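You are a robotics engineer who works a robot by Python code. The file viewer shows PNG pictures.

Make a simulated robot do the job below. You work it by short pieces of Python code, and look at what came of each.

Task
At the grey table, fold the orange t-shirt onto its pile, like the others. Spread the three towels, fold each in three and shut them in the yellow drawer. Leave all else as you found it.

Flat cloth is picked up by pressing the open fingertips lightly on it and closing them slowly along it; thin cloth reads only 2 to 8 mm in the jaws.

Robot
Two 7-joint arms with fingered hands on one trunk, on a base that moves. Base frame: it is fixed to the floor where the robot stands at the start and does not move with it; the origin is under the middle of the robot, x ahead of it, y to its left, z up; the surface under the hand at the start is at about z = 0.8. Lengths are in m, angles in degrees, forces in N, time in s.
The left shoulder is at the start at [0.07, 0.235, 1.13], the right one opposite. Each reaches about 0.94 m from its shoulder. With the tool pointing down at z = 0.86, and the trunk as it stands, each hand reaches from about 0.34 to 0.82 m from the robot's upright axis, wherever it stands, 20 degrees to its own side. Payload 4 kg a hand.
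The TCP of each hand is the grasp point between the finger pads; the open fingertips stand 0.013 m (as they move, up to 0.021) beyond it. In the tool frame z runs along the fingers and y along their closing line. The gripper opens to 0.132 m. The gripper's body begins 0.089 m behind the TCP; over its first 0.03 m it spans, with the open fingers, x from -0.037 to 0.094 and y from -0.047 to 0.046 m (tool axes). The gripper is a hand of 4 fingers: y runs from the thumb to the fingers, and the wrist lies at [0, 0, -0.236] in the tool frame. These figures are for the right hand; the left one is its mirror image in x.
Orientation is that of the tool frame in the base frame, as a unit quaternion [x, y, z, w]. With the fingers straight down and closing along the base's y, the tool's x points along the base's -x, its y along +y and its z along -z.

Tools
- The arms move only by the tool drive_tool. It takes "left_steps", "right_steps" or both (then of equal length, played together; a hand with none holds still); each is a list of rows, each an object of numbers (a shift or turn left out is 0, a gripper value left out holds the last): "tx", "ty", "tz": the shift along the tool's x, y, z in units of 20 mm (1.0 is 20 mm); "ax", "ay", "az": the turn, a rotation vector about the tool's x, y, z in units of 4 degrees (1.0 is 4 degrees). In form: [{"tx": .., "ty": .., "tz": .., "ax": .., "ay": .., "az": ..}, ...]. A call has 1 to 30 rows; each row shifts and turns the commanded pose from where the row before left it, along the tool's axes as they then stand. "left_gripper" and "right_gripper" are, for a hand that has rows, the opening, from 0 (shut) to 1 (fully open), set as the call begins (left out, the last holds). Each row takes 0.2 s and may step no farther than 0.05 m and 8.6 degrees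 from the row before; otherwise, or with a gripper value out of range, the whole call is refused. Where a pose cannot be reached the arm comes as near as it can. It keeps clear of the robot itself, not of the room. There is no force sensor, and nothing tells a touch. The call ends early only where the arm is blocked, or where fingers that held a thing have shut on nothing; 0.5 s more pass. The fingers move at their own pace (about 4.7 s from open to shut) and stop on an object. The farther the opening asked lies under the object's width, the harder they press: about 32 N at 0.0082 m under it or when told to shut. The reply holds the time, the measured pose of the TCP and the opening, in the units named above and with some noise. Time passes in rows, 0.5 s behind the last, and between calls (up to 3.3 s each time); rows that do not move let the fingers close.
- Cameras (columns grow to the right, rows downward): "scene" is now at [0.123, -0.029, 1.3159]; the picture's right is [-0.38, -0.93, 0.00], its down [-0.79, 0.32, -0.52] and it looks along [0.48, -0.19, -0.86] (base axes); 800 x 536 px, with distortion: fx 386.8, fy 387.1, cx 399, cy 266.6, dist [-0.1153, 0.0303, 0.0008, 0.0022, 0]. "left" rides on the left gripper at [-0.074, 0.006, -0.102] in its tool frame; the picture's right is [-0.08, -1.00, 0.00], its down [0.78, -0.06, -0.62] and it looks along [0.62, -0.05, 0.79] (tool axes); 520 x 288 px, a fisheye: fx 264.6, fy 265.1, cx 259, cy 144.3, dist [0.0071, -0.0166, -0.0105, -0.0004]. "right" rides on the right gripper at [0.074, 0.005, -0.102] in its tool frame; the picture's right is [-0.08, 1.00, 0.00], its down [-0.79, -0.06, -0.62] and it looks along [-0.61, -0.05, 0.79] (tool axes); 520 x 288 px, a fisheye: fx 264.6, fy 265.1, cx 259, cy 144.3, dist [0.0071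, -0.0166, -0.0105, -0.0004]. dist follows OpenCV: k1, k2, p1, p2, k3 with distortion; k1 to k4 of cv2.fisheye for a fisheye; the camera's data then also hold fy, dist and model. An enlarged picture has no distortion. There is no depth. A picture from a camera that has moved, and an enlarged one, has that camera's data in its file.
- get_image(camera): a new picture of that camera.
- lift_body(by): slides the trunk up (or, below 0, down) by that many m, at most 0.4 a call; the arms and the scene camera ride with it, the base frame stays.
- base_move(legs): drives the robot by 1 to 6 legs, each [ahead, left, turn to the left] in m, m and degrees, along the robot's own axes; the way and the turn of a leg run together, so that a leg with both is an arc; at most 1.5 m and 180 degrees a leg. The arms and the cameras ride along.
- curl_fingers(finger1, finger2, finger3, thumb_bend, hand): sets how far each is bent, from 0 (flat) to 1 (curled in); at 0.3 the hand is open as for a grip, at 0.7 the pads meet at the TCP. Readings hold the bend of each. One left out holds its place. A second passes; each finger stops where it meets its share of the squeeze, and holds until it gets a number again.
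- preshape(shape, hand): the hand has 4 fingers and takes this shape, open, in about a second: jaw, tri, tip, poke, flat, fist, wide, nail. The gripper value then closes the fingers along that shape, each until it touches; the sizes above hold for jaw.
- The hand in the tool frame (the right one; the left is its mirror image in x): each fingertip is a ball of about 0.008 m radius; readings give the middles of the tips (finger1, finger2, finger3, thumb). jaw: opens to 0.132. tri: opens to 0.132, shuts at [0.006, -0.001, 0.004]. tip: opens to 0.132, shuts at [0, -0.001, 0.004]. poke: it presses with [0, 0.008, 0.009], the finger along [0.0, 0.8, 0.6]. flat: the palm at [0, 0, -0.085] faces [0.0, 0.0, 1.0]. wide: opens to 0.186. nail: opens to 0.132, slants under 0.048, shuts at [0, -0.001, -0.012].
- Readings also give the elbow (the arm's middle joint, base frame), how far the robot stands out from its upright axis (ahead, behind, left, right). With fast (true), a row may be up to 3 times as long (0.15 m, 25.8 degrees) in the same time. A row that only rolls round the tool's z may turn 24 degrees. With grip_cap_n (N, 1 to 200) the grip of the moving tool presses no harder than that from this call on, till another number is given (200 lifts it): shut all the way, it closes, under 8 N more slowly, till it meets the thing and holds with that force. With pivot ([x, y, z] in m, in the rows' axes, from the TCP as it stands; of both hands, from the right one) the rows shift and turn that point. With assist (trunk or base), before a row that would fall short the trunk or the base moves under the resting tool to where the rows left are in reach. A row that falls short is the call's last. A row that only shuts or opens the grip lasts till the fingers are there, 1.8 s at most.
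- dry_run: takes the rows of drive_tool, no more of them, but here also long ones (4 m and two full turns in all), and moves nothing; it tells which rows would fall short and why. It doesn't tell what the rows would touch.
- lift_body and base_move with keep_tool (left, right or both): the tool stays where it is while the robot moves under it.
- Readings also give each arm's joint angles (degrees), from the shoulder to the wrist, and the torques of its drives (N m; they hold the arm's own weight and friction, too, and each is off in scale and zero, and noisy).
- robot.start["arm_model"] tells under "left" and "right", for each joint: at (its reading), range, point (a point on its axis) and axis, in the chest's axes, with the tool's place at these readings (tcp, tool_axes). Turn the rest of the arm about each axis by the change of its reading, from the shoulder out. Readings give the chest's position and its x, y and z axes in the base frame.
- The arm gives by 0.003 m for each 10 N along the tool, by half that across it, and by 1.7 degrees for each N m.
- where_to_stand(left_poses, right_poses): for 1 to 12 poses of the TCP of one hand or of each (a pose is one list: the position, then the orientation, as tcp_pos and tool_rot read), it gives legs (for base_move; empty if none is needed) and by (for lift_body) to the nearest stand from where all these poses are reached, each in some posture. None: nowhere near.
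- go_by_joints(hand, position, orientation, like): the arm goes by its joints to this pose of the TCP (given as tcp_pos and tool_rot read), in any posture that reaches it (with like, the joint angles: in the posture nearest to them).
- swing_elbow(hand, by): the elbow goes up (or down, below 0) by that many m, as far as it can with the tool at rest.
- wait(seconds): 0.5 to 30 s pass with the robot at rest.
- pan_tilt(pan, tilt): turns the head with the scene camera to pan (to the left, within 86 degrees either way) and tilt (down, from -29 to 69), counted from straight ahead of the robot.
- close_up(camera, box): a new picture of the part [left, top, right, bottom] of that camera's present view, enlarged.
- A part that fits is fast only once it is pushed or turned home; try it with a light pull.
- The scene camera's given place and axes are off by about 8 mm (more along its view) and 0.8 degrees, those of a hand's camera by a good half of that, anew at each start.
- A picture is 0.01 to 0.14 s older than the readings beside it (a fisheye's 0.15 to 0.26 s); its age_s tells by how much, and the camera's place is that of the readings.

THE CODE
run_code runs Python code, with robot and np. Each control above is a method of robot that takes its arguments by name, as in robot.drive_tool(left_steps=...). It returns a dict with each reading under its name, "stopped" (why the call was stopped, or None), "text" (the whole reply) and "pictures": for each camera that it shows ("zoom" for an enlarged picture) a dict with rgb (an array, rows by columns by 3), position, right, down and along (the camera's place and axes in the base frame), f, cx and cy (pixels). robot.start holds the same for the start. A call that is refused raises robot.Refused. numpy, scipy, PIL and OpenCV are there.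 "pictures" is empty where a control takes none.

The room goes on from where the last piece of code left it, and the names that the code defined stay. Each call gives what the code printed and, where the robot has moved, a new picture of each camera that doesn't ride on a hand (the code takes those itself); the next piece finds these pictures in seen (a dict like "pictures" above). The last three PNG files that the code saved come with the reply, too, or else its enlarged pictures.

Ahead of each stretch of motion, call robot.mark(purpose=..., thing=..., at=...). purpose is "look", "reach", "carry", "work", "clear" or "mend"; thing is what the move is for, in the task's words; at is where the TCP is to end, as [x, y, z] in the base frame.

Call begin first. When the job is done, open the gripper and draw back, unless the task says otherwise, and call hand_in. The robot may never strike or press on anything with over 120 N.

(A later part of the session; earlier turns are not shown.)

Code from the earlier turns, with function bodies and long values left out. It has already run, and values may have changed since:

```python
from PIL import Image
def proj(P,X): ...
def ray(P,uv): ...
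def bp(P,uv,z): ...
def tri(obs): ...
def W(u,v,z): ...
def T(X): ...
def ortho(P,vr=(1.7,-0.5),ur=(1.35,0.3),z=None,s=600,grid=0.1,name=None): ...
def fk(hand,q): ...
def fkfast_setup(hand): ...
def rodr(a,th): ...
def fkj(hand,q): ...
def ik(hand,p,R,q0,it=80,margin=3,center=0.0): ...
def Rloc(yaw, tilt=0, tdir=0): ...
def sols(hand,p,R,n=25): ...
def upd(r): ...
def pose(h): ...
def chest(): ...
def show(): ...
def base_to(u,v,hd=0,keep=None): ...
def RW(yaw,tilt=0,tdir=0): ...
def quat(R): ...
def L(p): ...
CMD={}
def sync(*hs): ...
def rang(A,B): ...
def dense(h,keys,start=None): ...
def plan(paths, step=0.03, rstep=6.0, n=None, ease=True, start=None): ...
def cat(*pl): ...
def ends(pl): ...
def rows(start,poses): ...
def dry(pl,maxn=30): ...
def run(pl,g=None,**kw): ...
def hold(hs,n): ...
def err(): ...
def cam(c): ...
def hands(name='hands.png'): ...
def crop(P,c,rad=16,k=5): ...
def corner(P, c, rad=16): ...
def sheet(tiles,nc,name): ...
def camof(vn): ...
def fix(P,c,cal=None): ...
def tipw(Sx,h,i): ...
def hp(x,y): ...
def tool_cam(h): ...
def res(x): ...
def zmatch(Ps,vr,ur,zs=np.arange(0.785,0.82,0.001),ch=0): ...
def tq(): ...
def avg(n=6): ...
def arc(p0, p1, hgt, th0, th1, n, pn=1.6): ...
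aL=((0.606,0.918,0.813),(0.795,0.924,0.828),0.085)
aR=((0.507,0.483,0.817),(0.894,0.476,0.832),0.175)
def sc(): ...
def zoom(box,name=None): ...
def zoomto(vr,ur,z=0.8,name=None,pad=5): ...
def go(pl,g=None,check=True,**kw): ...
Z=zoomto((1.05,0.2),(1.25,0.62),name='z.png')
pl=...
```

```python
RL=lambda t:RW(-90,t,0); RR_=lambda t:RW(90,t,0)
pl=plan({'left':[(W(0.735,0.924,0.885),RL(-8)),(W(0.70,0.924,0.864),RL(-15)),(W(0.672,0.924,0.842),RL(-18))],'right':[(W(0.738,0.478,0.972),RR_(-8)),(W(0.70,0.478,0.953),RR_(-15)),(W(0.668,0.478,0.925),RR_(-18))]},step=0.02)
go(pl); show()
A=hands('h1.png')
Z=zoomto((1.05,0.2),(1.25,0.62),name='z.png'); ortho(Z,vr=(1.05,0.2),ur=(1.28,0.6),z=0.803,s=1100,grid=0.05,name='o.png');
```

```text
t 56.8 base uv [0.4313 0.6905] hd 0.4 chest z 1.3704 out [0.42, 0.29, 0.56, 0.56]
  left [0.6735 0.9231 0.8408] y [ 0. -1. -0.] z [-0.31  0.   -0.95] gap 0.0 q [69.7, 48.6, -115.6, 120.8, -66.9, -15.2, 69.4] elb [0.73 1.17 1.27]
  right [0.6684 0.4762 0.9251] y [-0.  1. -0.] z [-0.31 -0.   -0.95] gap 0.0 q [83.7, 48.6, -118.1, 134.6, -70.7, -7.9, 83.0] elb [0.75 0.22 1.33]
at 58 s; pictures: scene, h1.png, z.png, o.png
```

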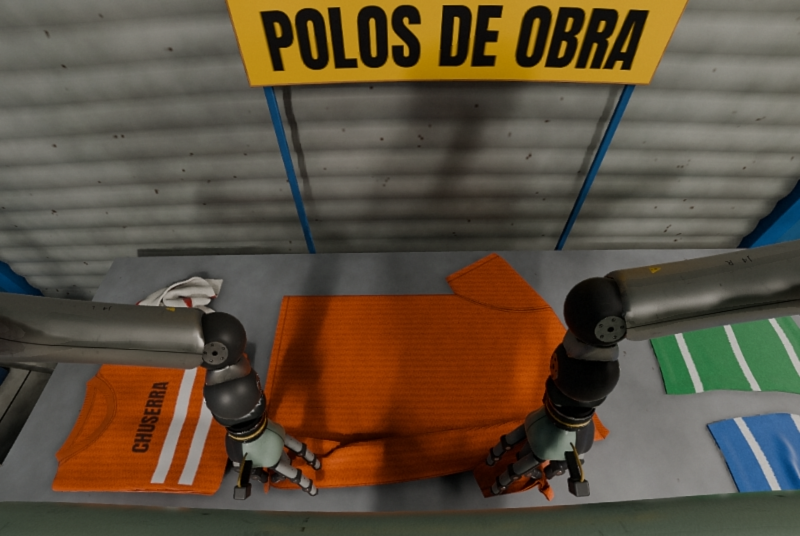

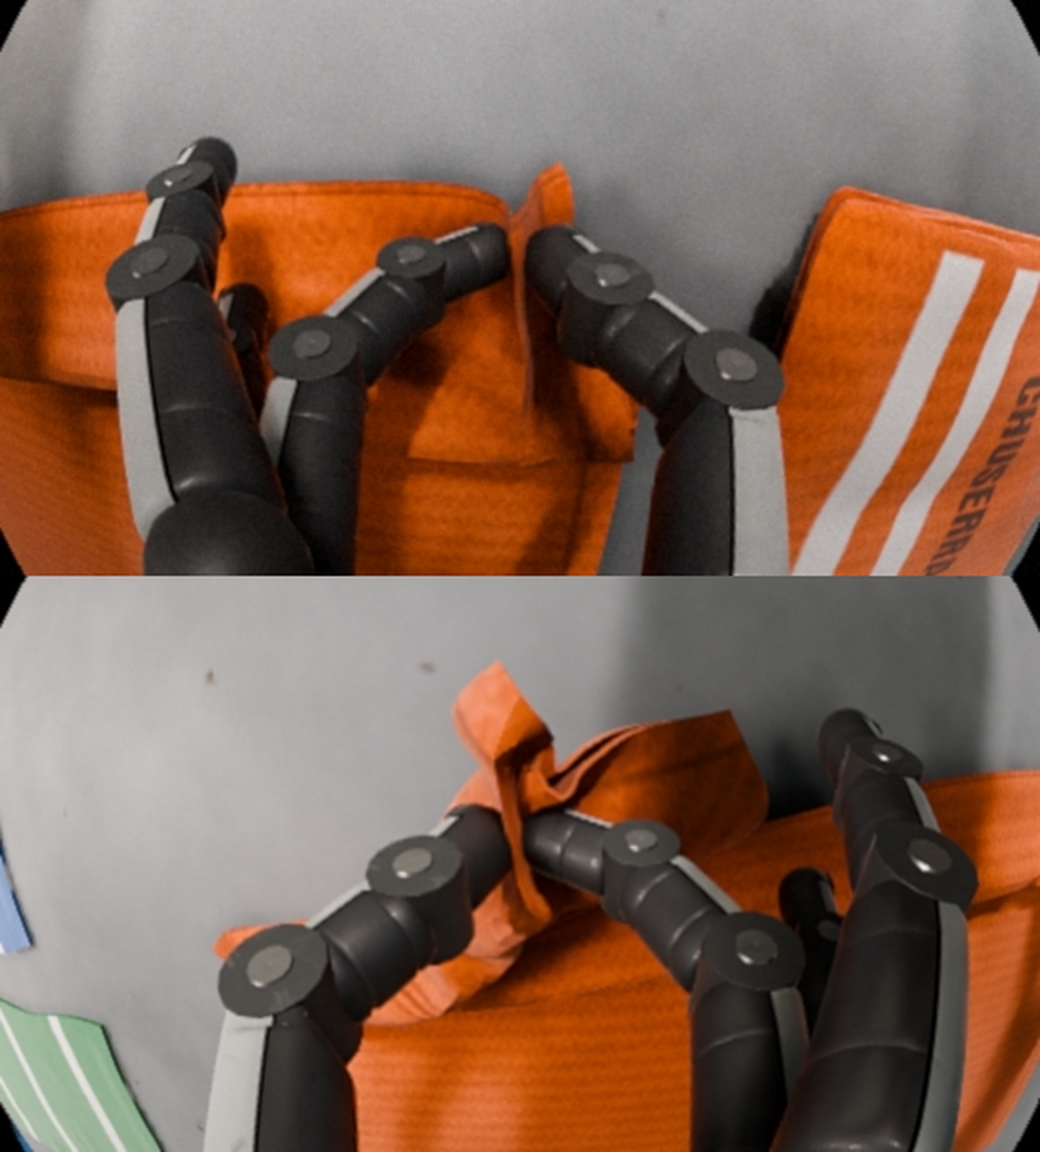

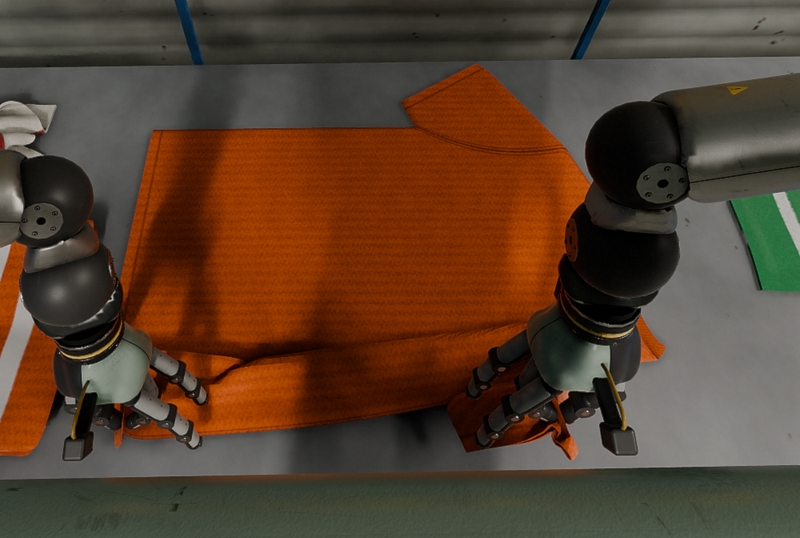

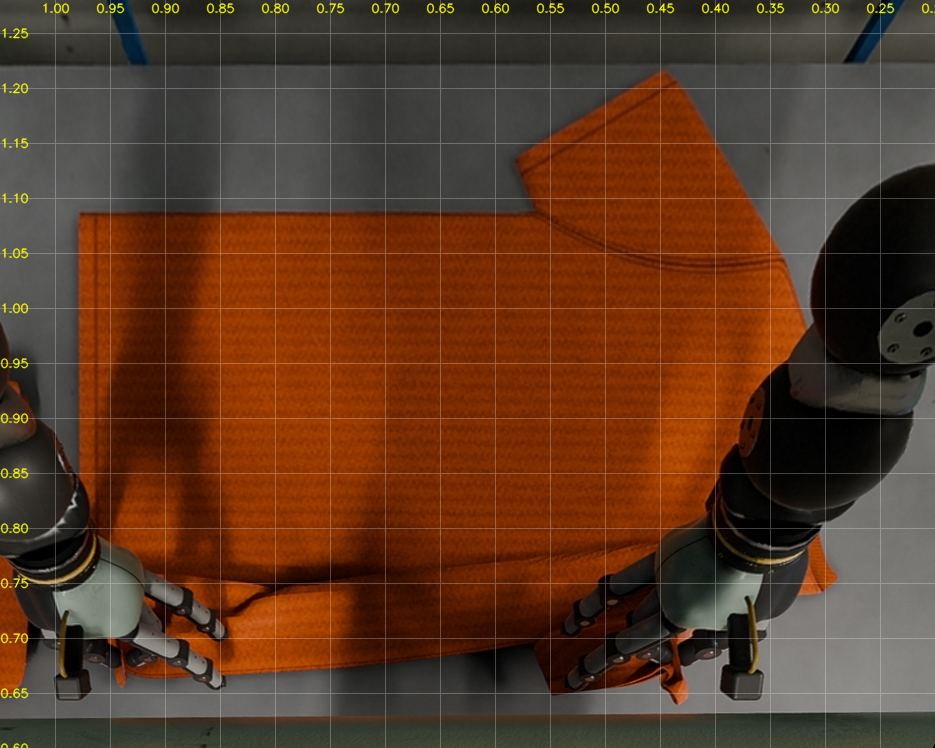

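```python
robot.mark(purpose="mend", thing="orange t-shirt, near fold line", at=L(W(0.507,0.48,0.845)))
r=base_to(0.24,0.69,0,keep='both'); sync()
pl=plan({'left':[(W(0.64,0.923,0.84),RL(-12)),(W(0.606,0.921,0.828),RL(-10))],'right':[(W(0.57,0.478,0.89),RR_(-12)),(W(0.507,0.48,0.842),RR_(-10))]},step=0.025)
go(pl); show()
A=hands('h1.png')
Z=zoomto((1.05,0.2),(1.25,0.46),name='z.png'); ortho(Z,vr=(1.05,0.2),ur=(1.28,0.45),z=0.803,s=1100,grid=0.05,name='o.png');
```

```text
t 65.3 base uv [0.2416 0.6895] hd 0.0 chest z 1.3711 out [0.5, 0.29, 0.54, 0.54]
  left [0.6054 0.9209 0.8286] y [-0. -1. -0.] z [-0.18  0.   -0.98] gap 0.0 q [72.1, 44.2, -111.5, 106.0, -65.4, -12.6, 60.1] elb [0.56 1.15 1.28]
  right [0.5064 0.4799 0.8422] y [0. 1. 0.] z [-0.18  0.   -0.98] gap 0.0 q [74.8, 44.8, -121.9, 123.6, -61.1, -22.0, 74.4] elb [0.56 0.23 1.29]
at 67 s; pictures: scene, h1.png, z.png, o.png
```

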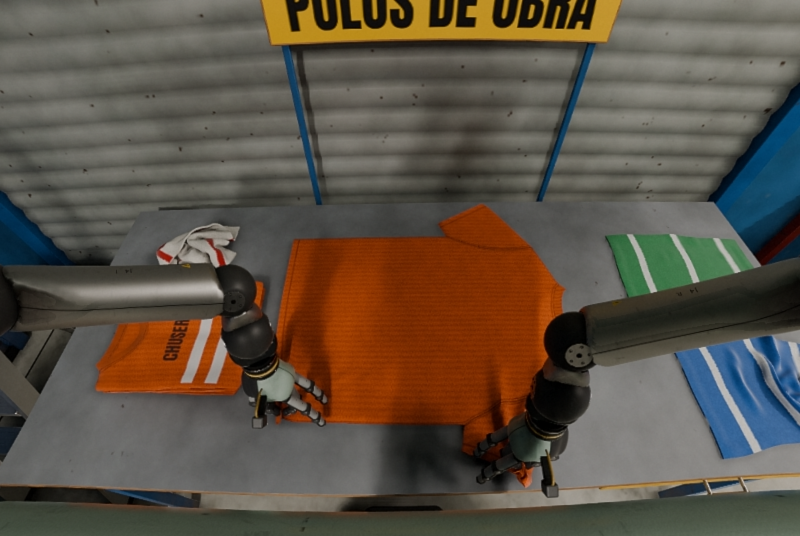

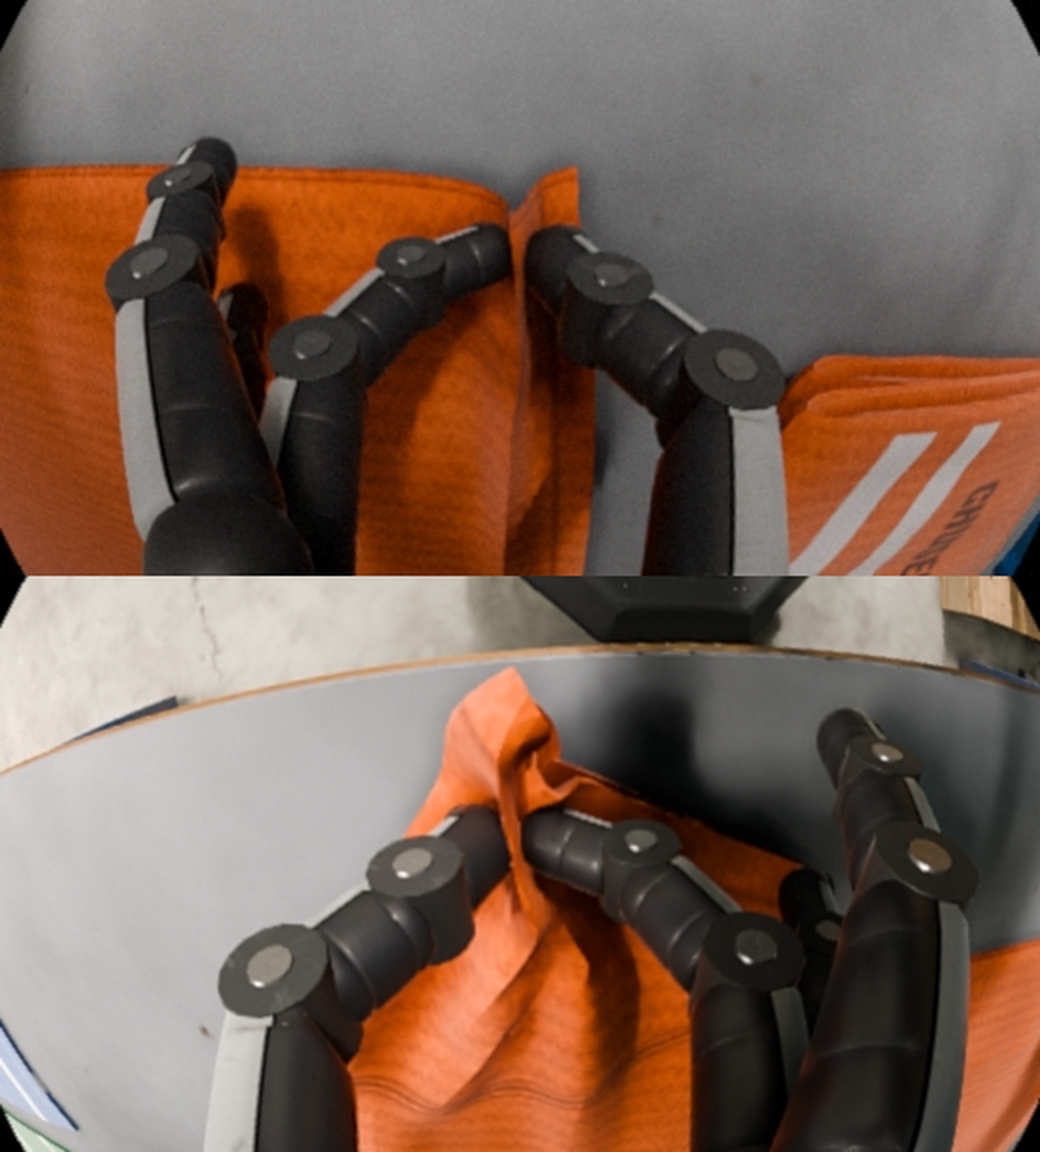

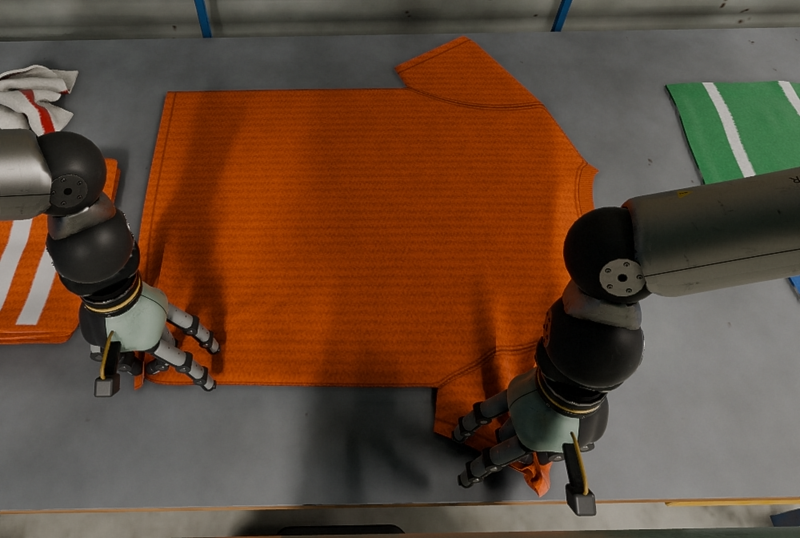

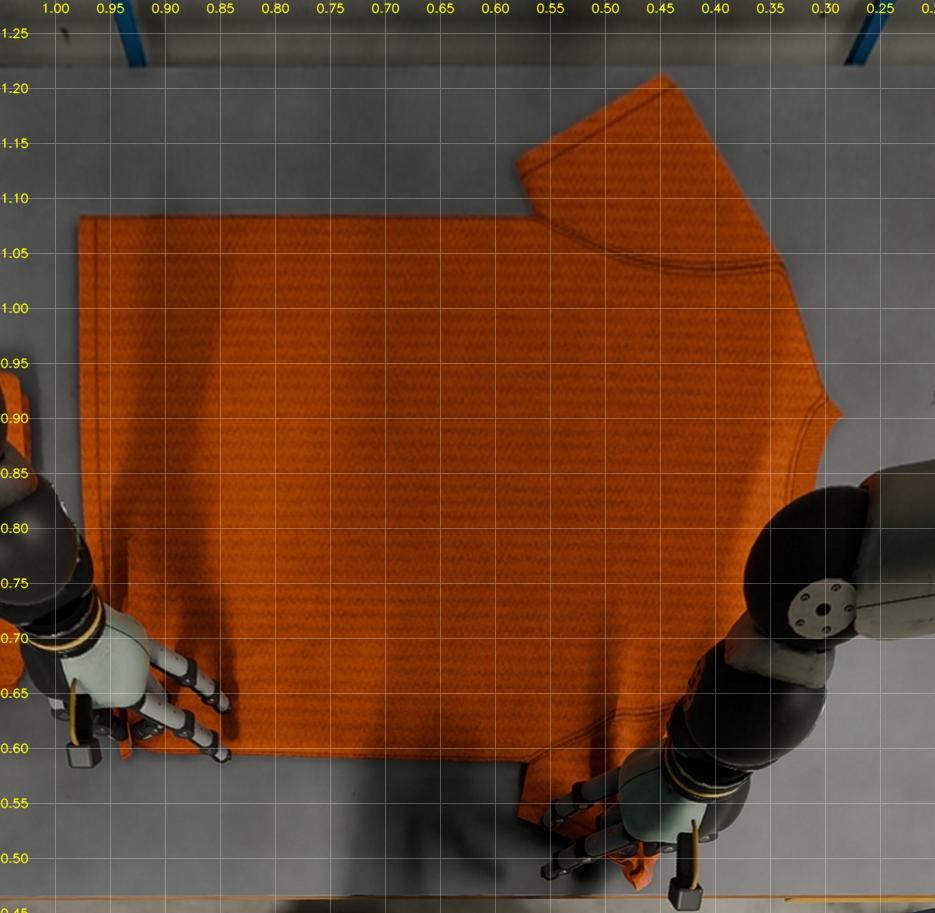

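```python
robot.mark(purpose="work", thing="orange t-shirt, fold the near side in", at=L(W(0.825,0.476,0.838)))
pl=plan({'left':[(W(0.64,0.922,0.845),RL(-12)),(W(0.695,0.923,0.85),RL(-18))],'right':[(W(0.59,0.479,0.905),RR_(-12)),(W(0.70,0.478,0.925),RR_(-18))]},step=0.025)
go(pl)
r=base_to(0.43,0.69,0,keep='both'); sync()
pl=plan({'left':[(W(0.725,0.924,0.846),RL(-28)),(W(0.748,0.924,0.834),RL(-38))],'right':[(W(0.775,0.477,0.89),RR_(-28)),(W(0.825,0.476,0.842),RR_(-38))]},step=0.025)
go(pl); show()
A=hands('h1.png')
Z=zoomto((1.05,0.2),(1.25,0.62),name='z.png'); ortho(Z,vr=(1.05,0.2),ur=(1.28,0.6),z=0.805,s=1100,grid=0.05,name='o.png');
```

```text
t 76.0 base uv [0.431  0.6934] hd 0.0 chest z 1.3723 out [0.62, 0.29, 0.48, 0.42]
  left [0.747  0.9237 0.8344] y [ 0. -1.  0.] z [-0.61 -0.   -0.79] gap 0.0 q [75.0, 32.1, -121.1, 87.3, -71.9, 19.8, 53.4] elb [0.79 1.09 1.28]
  right [0.8249 0.476  0.8421] y [0. 1. 0.] z [-0.61  0.   -0.79] gap 0.0 q [77.6, 20.2, -124.8, 68.2, -75.0, 31.1, 44.9] elb [0.82 0.36 1.28]
at 76 s; pictures: scene, h1.png, z.png, o.png
```

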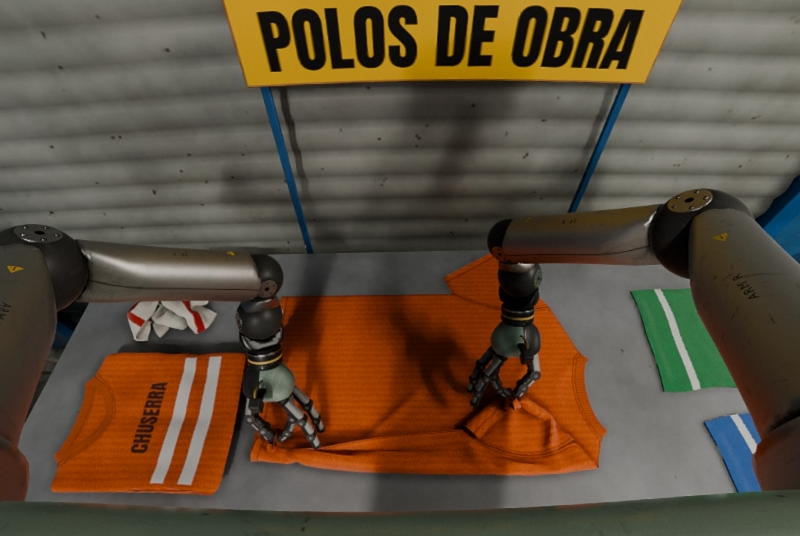

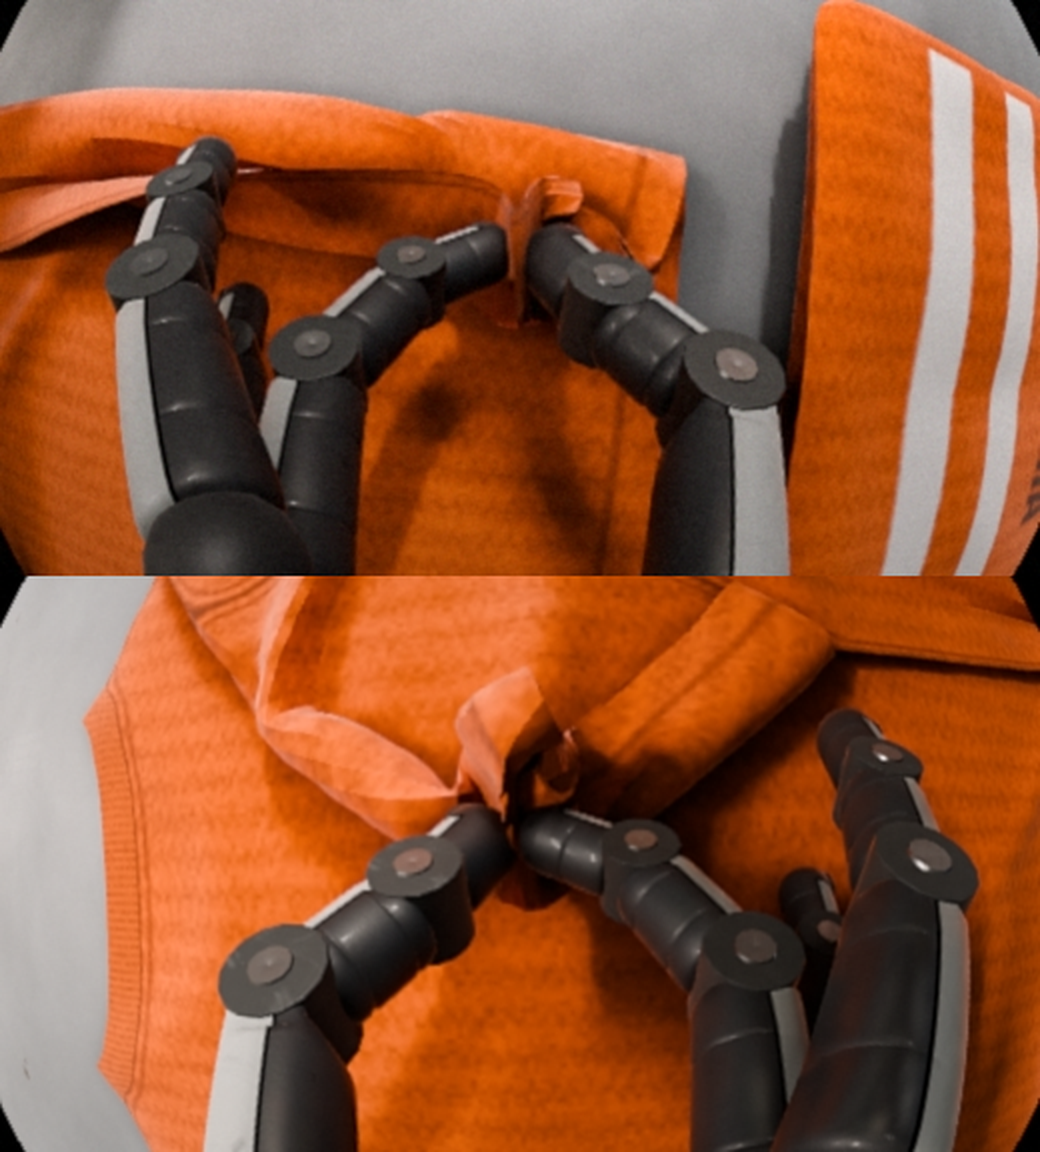

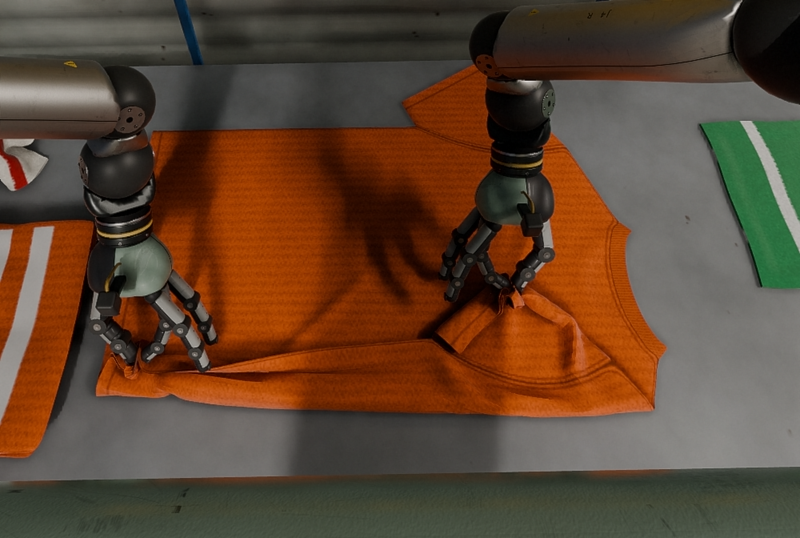

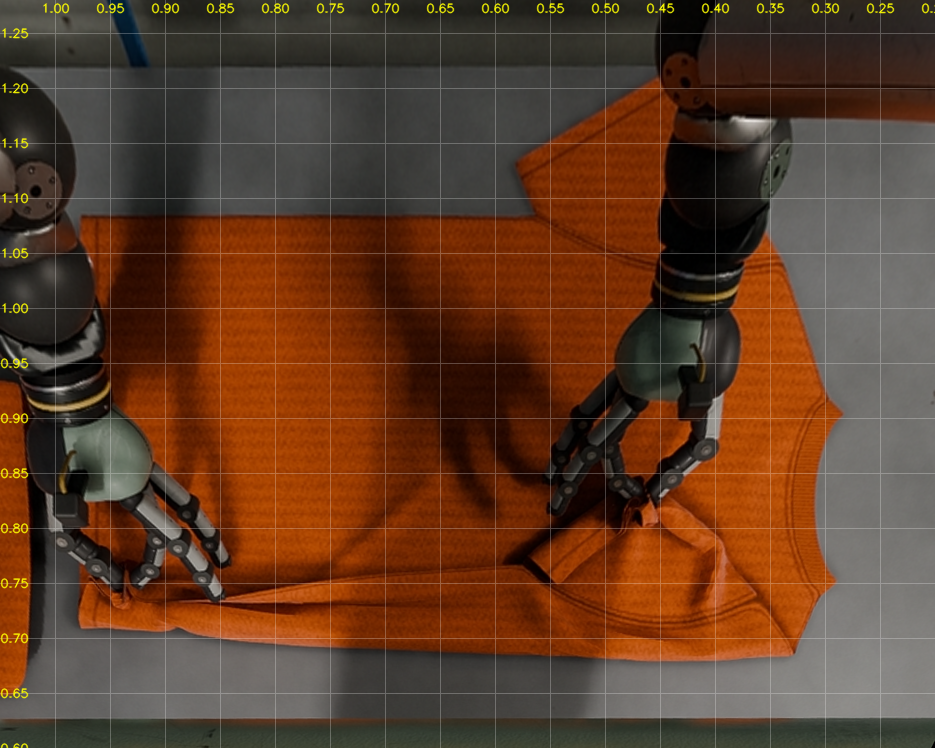

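```python
pl=plan({'left':[W(0.752,0.928,0.832)],'right':[W(0.853,0.472,0.835)]},step=0.012,ease=False)
go(pl)
robot.mark(purpose="clear", thing="orange t-shirt, near side", at=L(W(0.90,0.47,0.91)))
pl=cat(plan({'left':[W(0.757,0.932,0.833)],'right':[W(0.858,0.47,0.836)]},n=5,ease=False))
pl=cat(pl,plan({'left':[(W(0.78,0.934,0.85),RL(-34)),(W(0.83,0.934,0.91),RL(-10))],'right':[(W(0.878,0.47,0.855),RR_(-34)),(W(0.92,0.47,0.91),RR_(-10))]},start=ends(pl),step=0.025))
go(pl,g={'left':0.045,'right':0.045}); show(); err()
A=hands('h1.png')
Z=zoomto((1.05,0.2),(1.25,0.62),name='z.png'); ortho(Z,vr=(1.05,0.2),ur=(1.28,0.6),z=0.805,s=1100,grid=0.05,name='o.png');
```

```text
t 80.5 base uv [0.431  0.6934] hd 0.0 chest z 1.3726 out [0.59, 0.29, 0.54, 0.49]
  left [0.8298 0.9338 0.9101] y [ 0. -1.  0.] z [-0.18 -0.   -0.98] gap 0.0459 q [88.5, 45.6, -117.7, 110.9, -67.7, -1.9, 63.7] elb [0.76 1.15 1.35]
  right [0.9199 0.4706 0.9106] y [ 0.  1. -0.] z [-0.18 -0.   -0.98] gap 0.0446 q [89.8, 33.8, -118.2, 91.3, -67.1, 7.4, 57.1] elb [0.8  0.28 1.36]
  err left [-0.2 -0.2  0.1] 0.2 gap 0.0459 tips [[-0.0231, 0.1026, -0.0122], [0.0005, 0.031, 0.0042], [0.0236, 0.102, -0.011], [-0.0009, -0.0317, 0.0031]]
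  err right [-0.1  0.6  0.6] 0.2 gap 0.0446 tips [[0.023, 0.1031, -0.0125], [-0.0006, 0.0306, 0.0049], [-0.0236, 0.1009, -0.0097], [0.0, -0.0316, 0.0042]]
at 80 s; pictures: scene, h1.png, z.png, o.png
```

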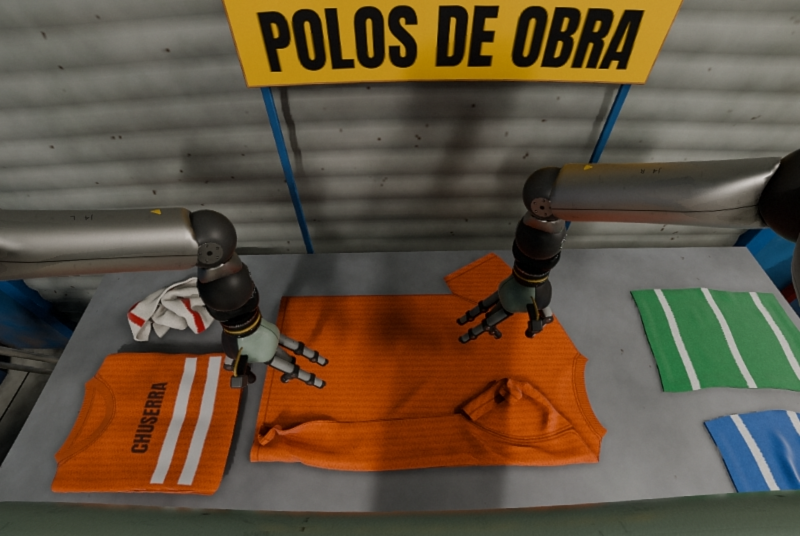

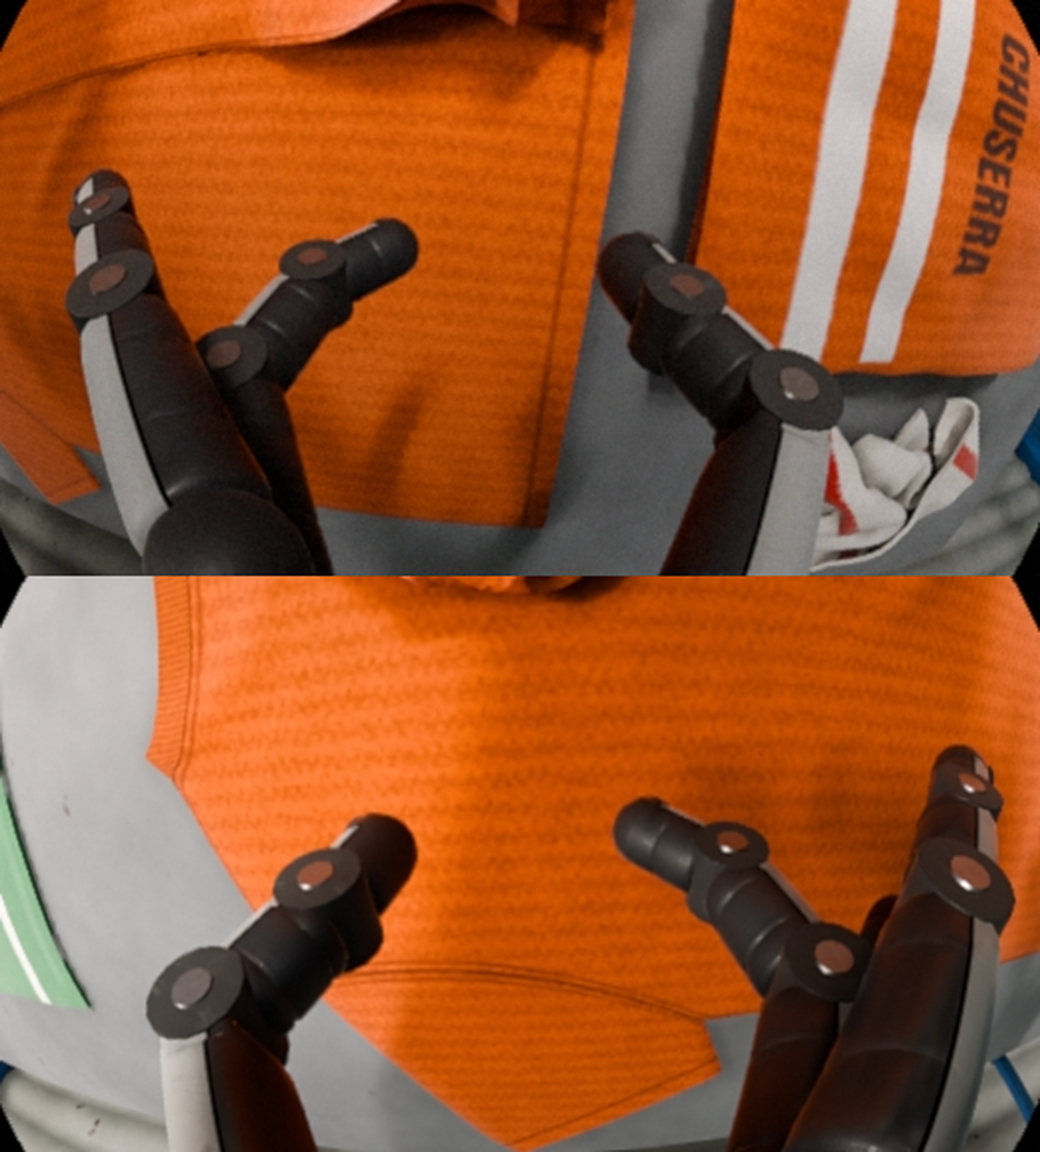

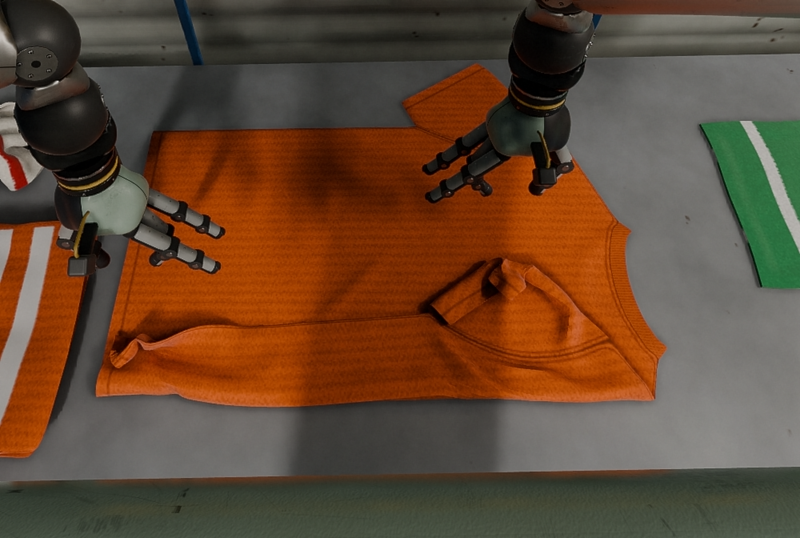

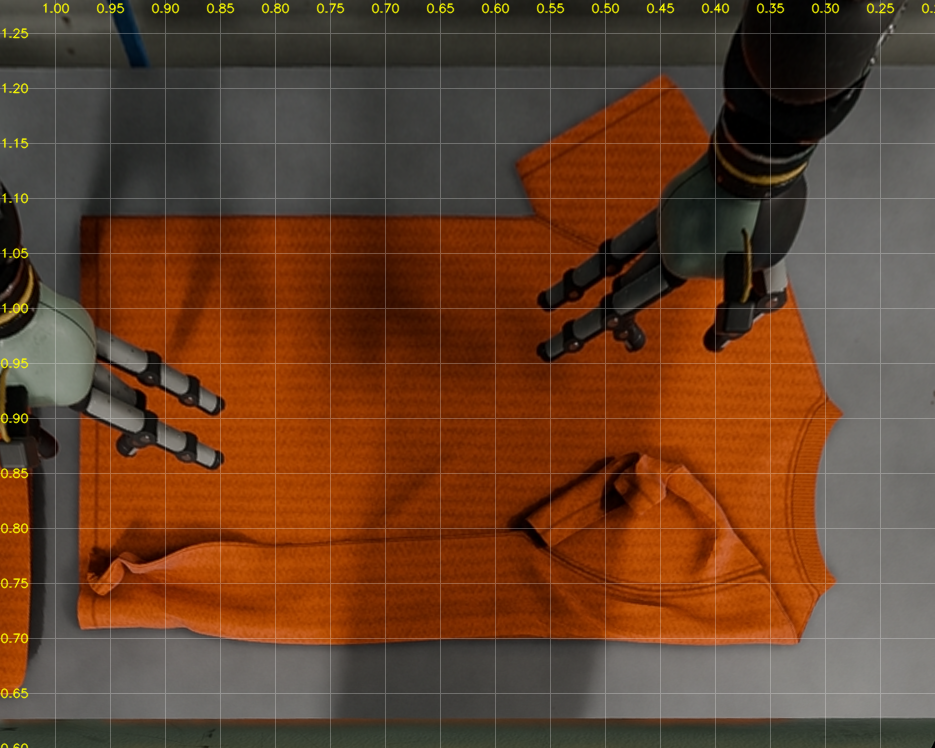

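```python
Za=zoomto((0.60,0.34),(0.90,0.72),name='za.png'); Zb=zoomto((1.0,0.82),(0.83,0.69),name='zb.png')
```

```text
at 80 s; pictures: za.png, zb.png
```

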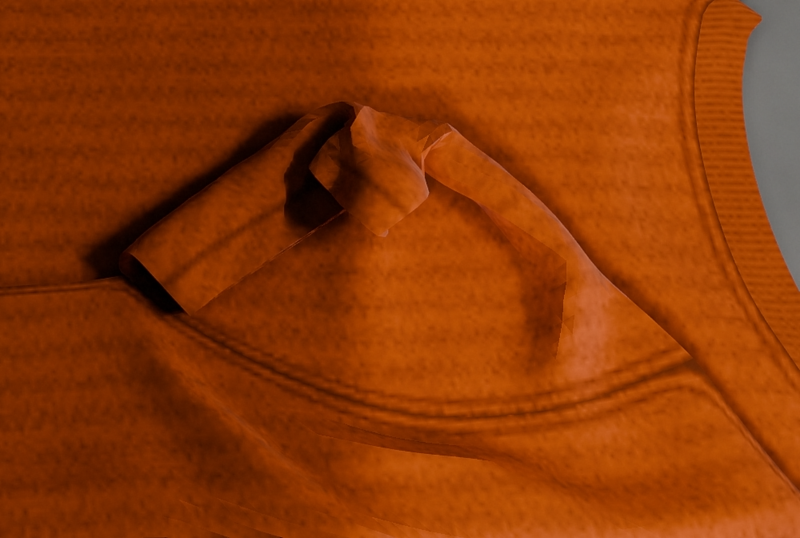

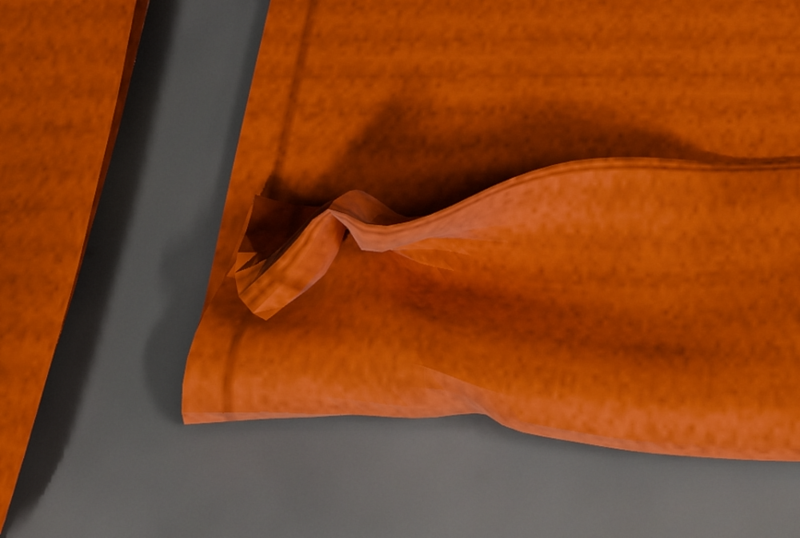

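```python
robot.mark(purpose="work", thing="orange t-shirt, smooth the near sleeve and hem corner", at=L(W(0.775,0.47,0.826)))
pl=plan({'left':[(W(0.722,0.95,0.872),RL(0))],'right':[(W(0.772,0.472,0.872),RR_(0))]},step=0.03)
go(pl,g={'left':0.016,'right':0.02}); show(); err()
B1=hands('h1.png'); B1=[fix(B1[0],'left'),fix(B1[1],'right')]
for nm,vr,ur in[('sleeve mid',(0.49,0.43),(0.80,0.76)),('seam',(0.52,0.44),(0.76,0.73)),('body',(0.5,0.44),(0.96,0.90))]:
    print(nm,zmatch([Za if nm!='body' else Z,B1[1]],vr,ur,zs=np.arange(0.79,0.84,0.001)))
```

```text
t 82.4 base uv [0.431  0.6934] hd 0.0 chest z 1.372 out [0.43, 0.29, 0.59, 0.55]
  left [0.7217 0.9502 0.8724] y [ 0.   -1.   -0.01] z [ 0.    0.01 -1.  ] gap 0.0161 q [79.4, 57.3, -123.3, 131.0, -59.3, -31.3, 67.1] elb [0.7  1.2  1.32]
  right [0.7719 0.4726 0.873 ] y [0. 1. 0.] z [ 0.  0. -1.] gap 0.0195 q [82.9, 46.2, -122.7, 124.2, -59.6, -24.8, 72.9] elb [0.75 0.22 1.32]
  err left [-0.3  0.2  0.4] 0.5 gap 0.0161 tips [[-0.0235, 0.0979, -0.0073], [0.0001, 0.0165, 0.0045], [0.0236, 0.102, -0.011], [0.0003, -0.0168, 0.0046]]
  err right [-0.1  0.6  1. ] 0.3 gap 0.0195 tips [[0.023, 0.1031, -0.0125], [0.0003, 0.018, 0.0052], [-0.0223, 0.1028, -0.0119], [0.0003, -0.0187, 0.003]]
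sleeve mid (np.float64(0.804), np.float64(0.51))
seam (np.float64(0.813), np.float64(0.94))
body (np.float64(0.806), np.float64(0.82))
at 82 s; pictures: scene, h1.png
```

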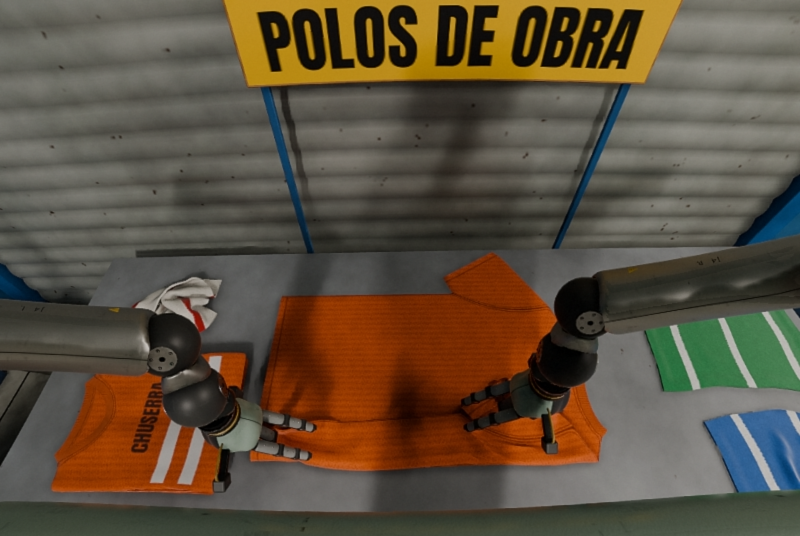

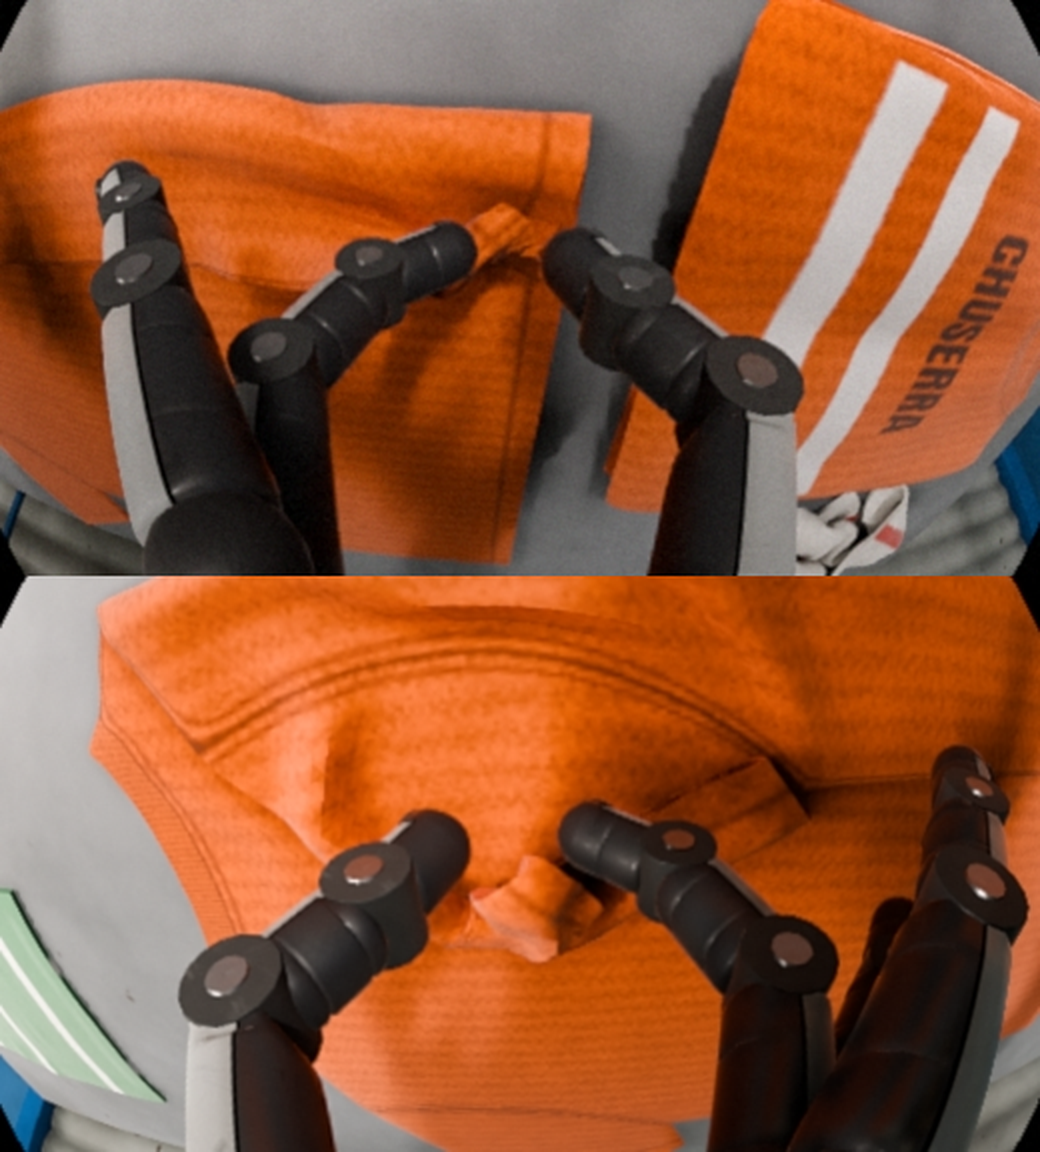

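```python
for nm,Pa,a,Pb,b in[('sleeve tip',Za,(386,236),B1[1],hp(527,856)),('tip top',Za,(363,106),B1[1],hp(556,957)),('tip left',Za,(310,168),B1[1],hp(604,906)),('cuff corner',Za,(188,314),B1[1],hp(763,757)),('cuff fold',Za,(119,258),B1[1],hp(809,815)),('shoulder',Za,(692,358),B1[1],hp(200,756)),('hem curl',Zb,(264,319),B1[0],hp(503,203)),('hem crease',Zb,(184,423),B1[0],hp(592,115))]:
    X,e=tri([(Pa,a),(Pb,b)]); print(nm,T(X),np.round(e,4))
for vr,ur in[((0.97,0.93),(0.735,0.715)),((0.92,0.88),(0.75,0.72))]:
    print(zmatch([Zb,B1[0]],vr,ur,zs=np.arange(0.79,0.84,0.001)))
for vr,ur in[((0.48,0.44),(0.79,0.76)),((0.48,0.44),(0.81,0.78)),((0.53,0.49),(0.785,0.755))]:
    print(zmatch([Za,B1[1]],vr,ur,zs=np.arange(0.80,0.84,0.001)))
```

```text
sleeve tip [0.8037 0.4733 0.8323] [0.0006 0.0006]
tip top [0.8529 0.4771 0.835 ] [0.0038 0.0038]
tip left [0.8317 0.4983 0.8288] [0.0005 0.0005]
cuff corner [0.7784 0.5532 0.8206] [0.0002 0.0002]
cuff fold [0.8013 0.5771 0.8203] [0.0009 0.0009]
shoulder [0.7586 0.3645 0.8234] [0.0002 0.0002]
hem curl [0.7337 0.95   0.8217] [0.0017 0.0017]
hem crease [0.7109 0.9816 0.7872] [0.0014 0.0014]
(np.float64(0.811), np.float64(0.54))
(np.float64(0.806), np.float64(0.48))
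(np.float64(0.811), np.float64(0.94))
(np.float64(0.81), np.float64(0.16))
(np.float64(0.812), np.float64(0.94))
at 82 s; pictures: none, as the robot has not moved
```

```python
pl=plan({'left':[W(0.714,0.948,0.83),W(0.728,0.948,0.8235),W(0.80,0.952,0.822),W(0.825,0.952,0.824),W(0.87,0.945,0.89)],'right':[W(0.772,0.476,0.836),W(0.79,0.476,0.828),W(0.90,0.466,0.826),W(0.935,0.462,0.828),W(0.96,0.465,0.89)]},step=0.018)
go(pl,g={'left':0.010,'right':0.014}); show()
Z=zoomto((1.05,0.2),(1.25,0.62)); ortho(Z,vr=(1.05,0.2),ur=(1.28,0.6),z=0.805,s=1100,grid=0.05,name='o.png')
Za=zoomto((0.62,0.32),(0.96,0.70),name='za.png'); Zb=zoomto((1.0,0.82),(0.85,0.69),name='zb.png')
```

```text
t 86.7 base uv [0.431  0.6934] hd 0.0 chest z 1.3723 out [0.59, 0.29, 0.56, 0.5]
  left [0.8694 0.945  0.8901] y [ 0. -1.  0.] z [ 0. -0. -1.] gap 0.0105 q [86.1, 48.1, -117.5, 109.9, -61.6, -12.5, 59.5] elb [0.75 1.17 1.34]
  right [0.9596 0.4646 0.8903] y [-0.  1.  0.] z [ 0.  0. -1.] gap 0.0143 q [87.7, 35.4, -118.1, 91.0, -60.5, -2.5, 55.1] elb [0.8  0.28 1.35]
at 87 s; pictures: scene, o.png, za.png, zb.png
```

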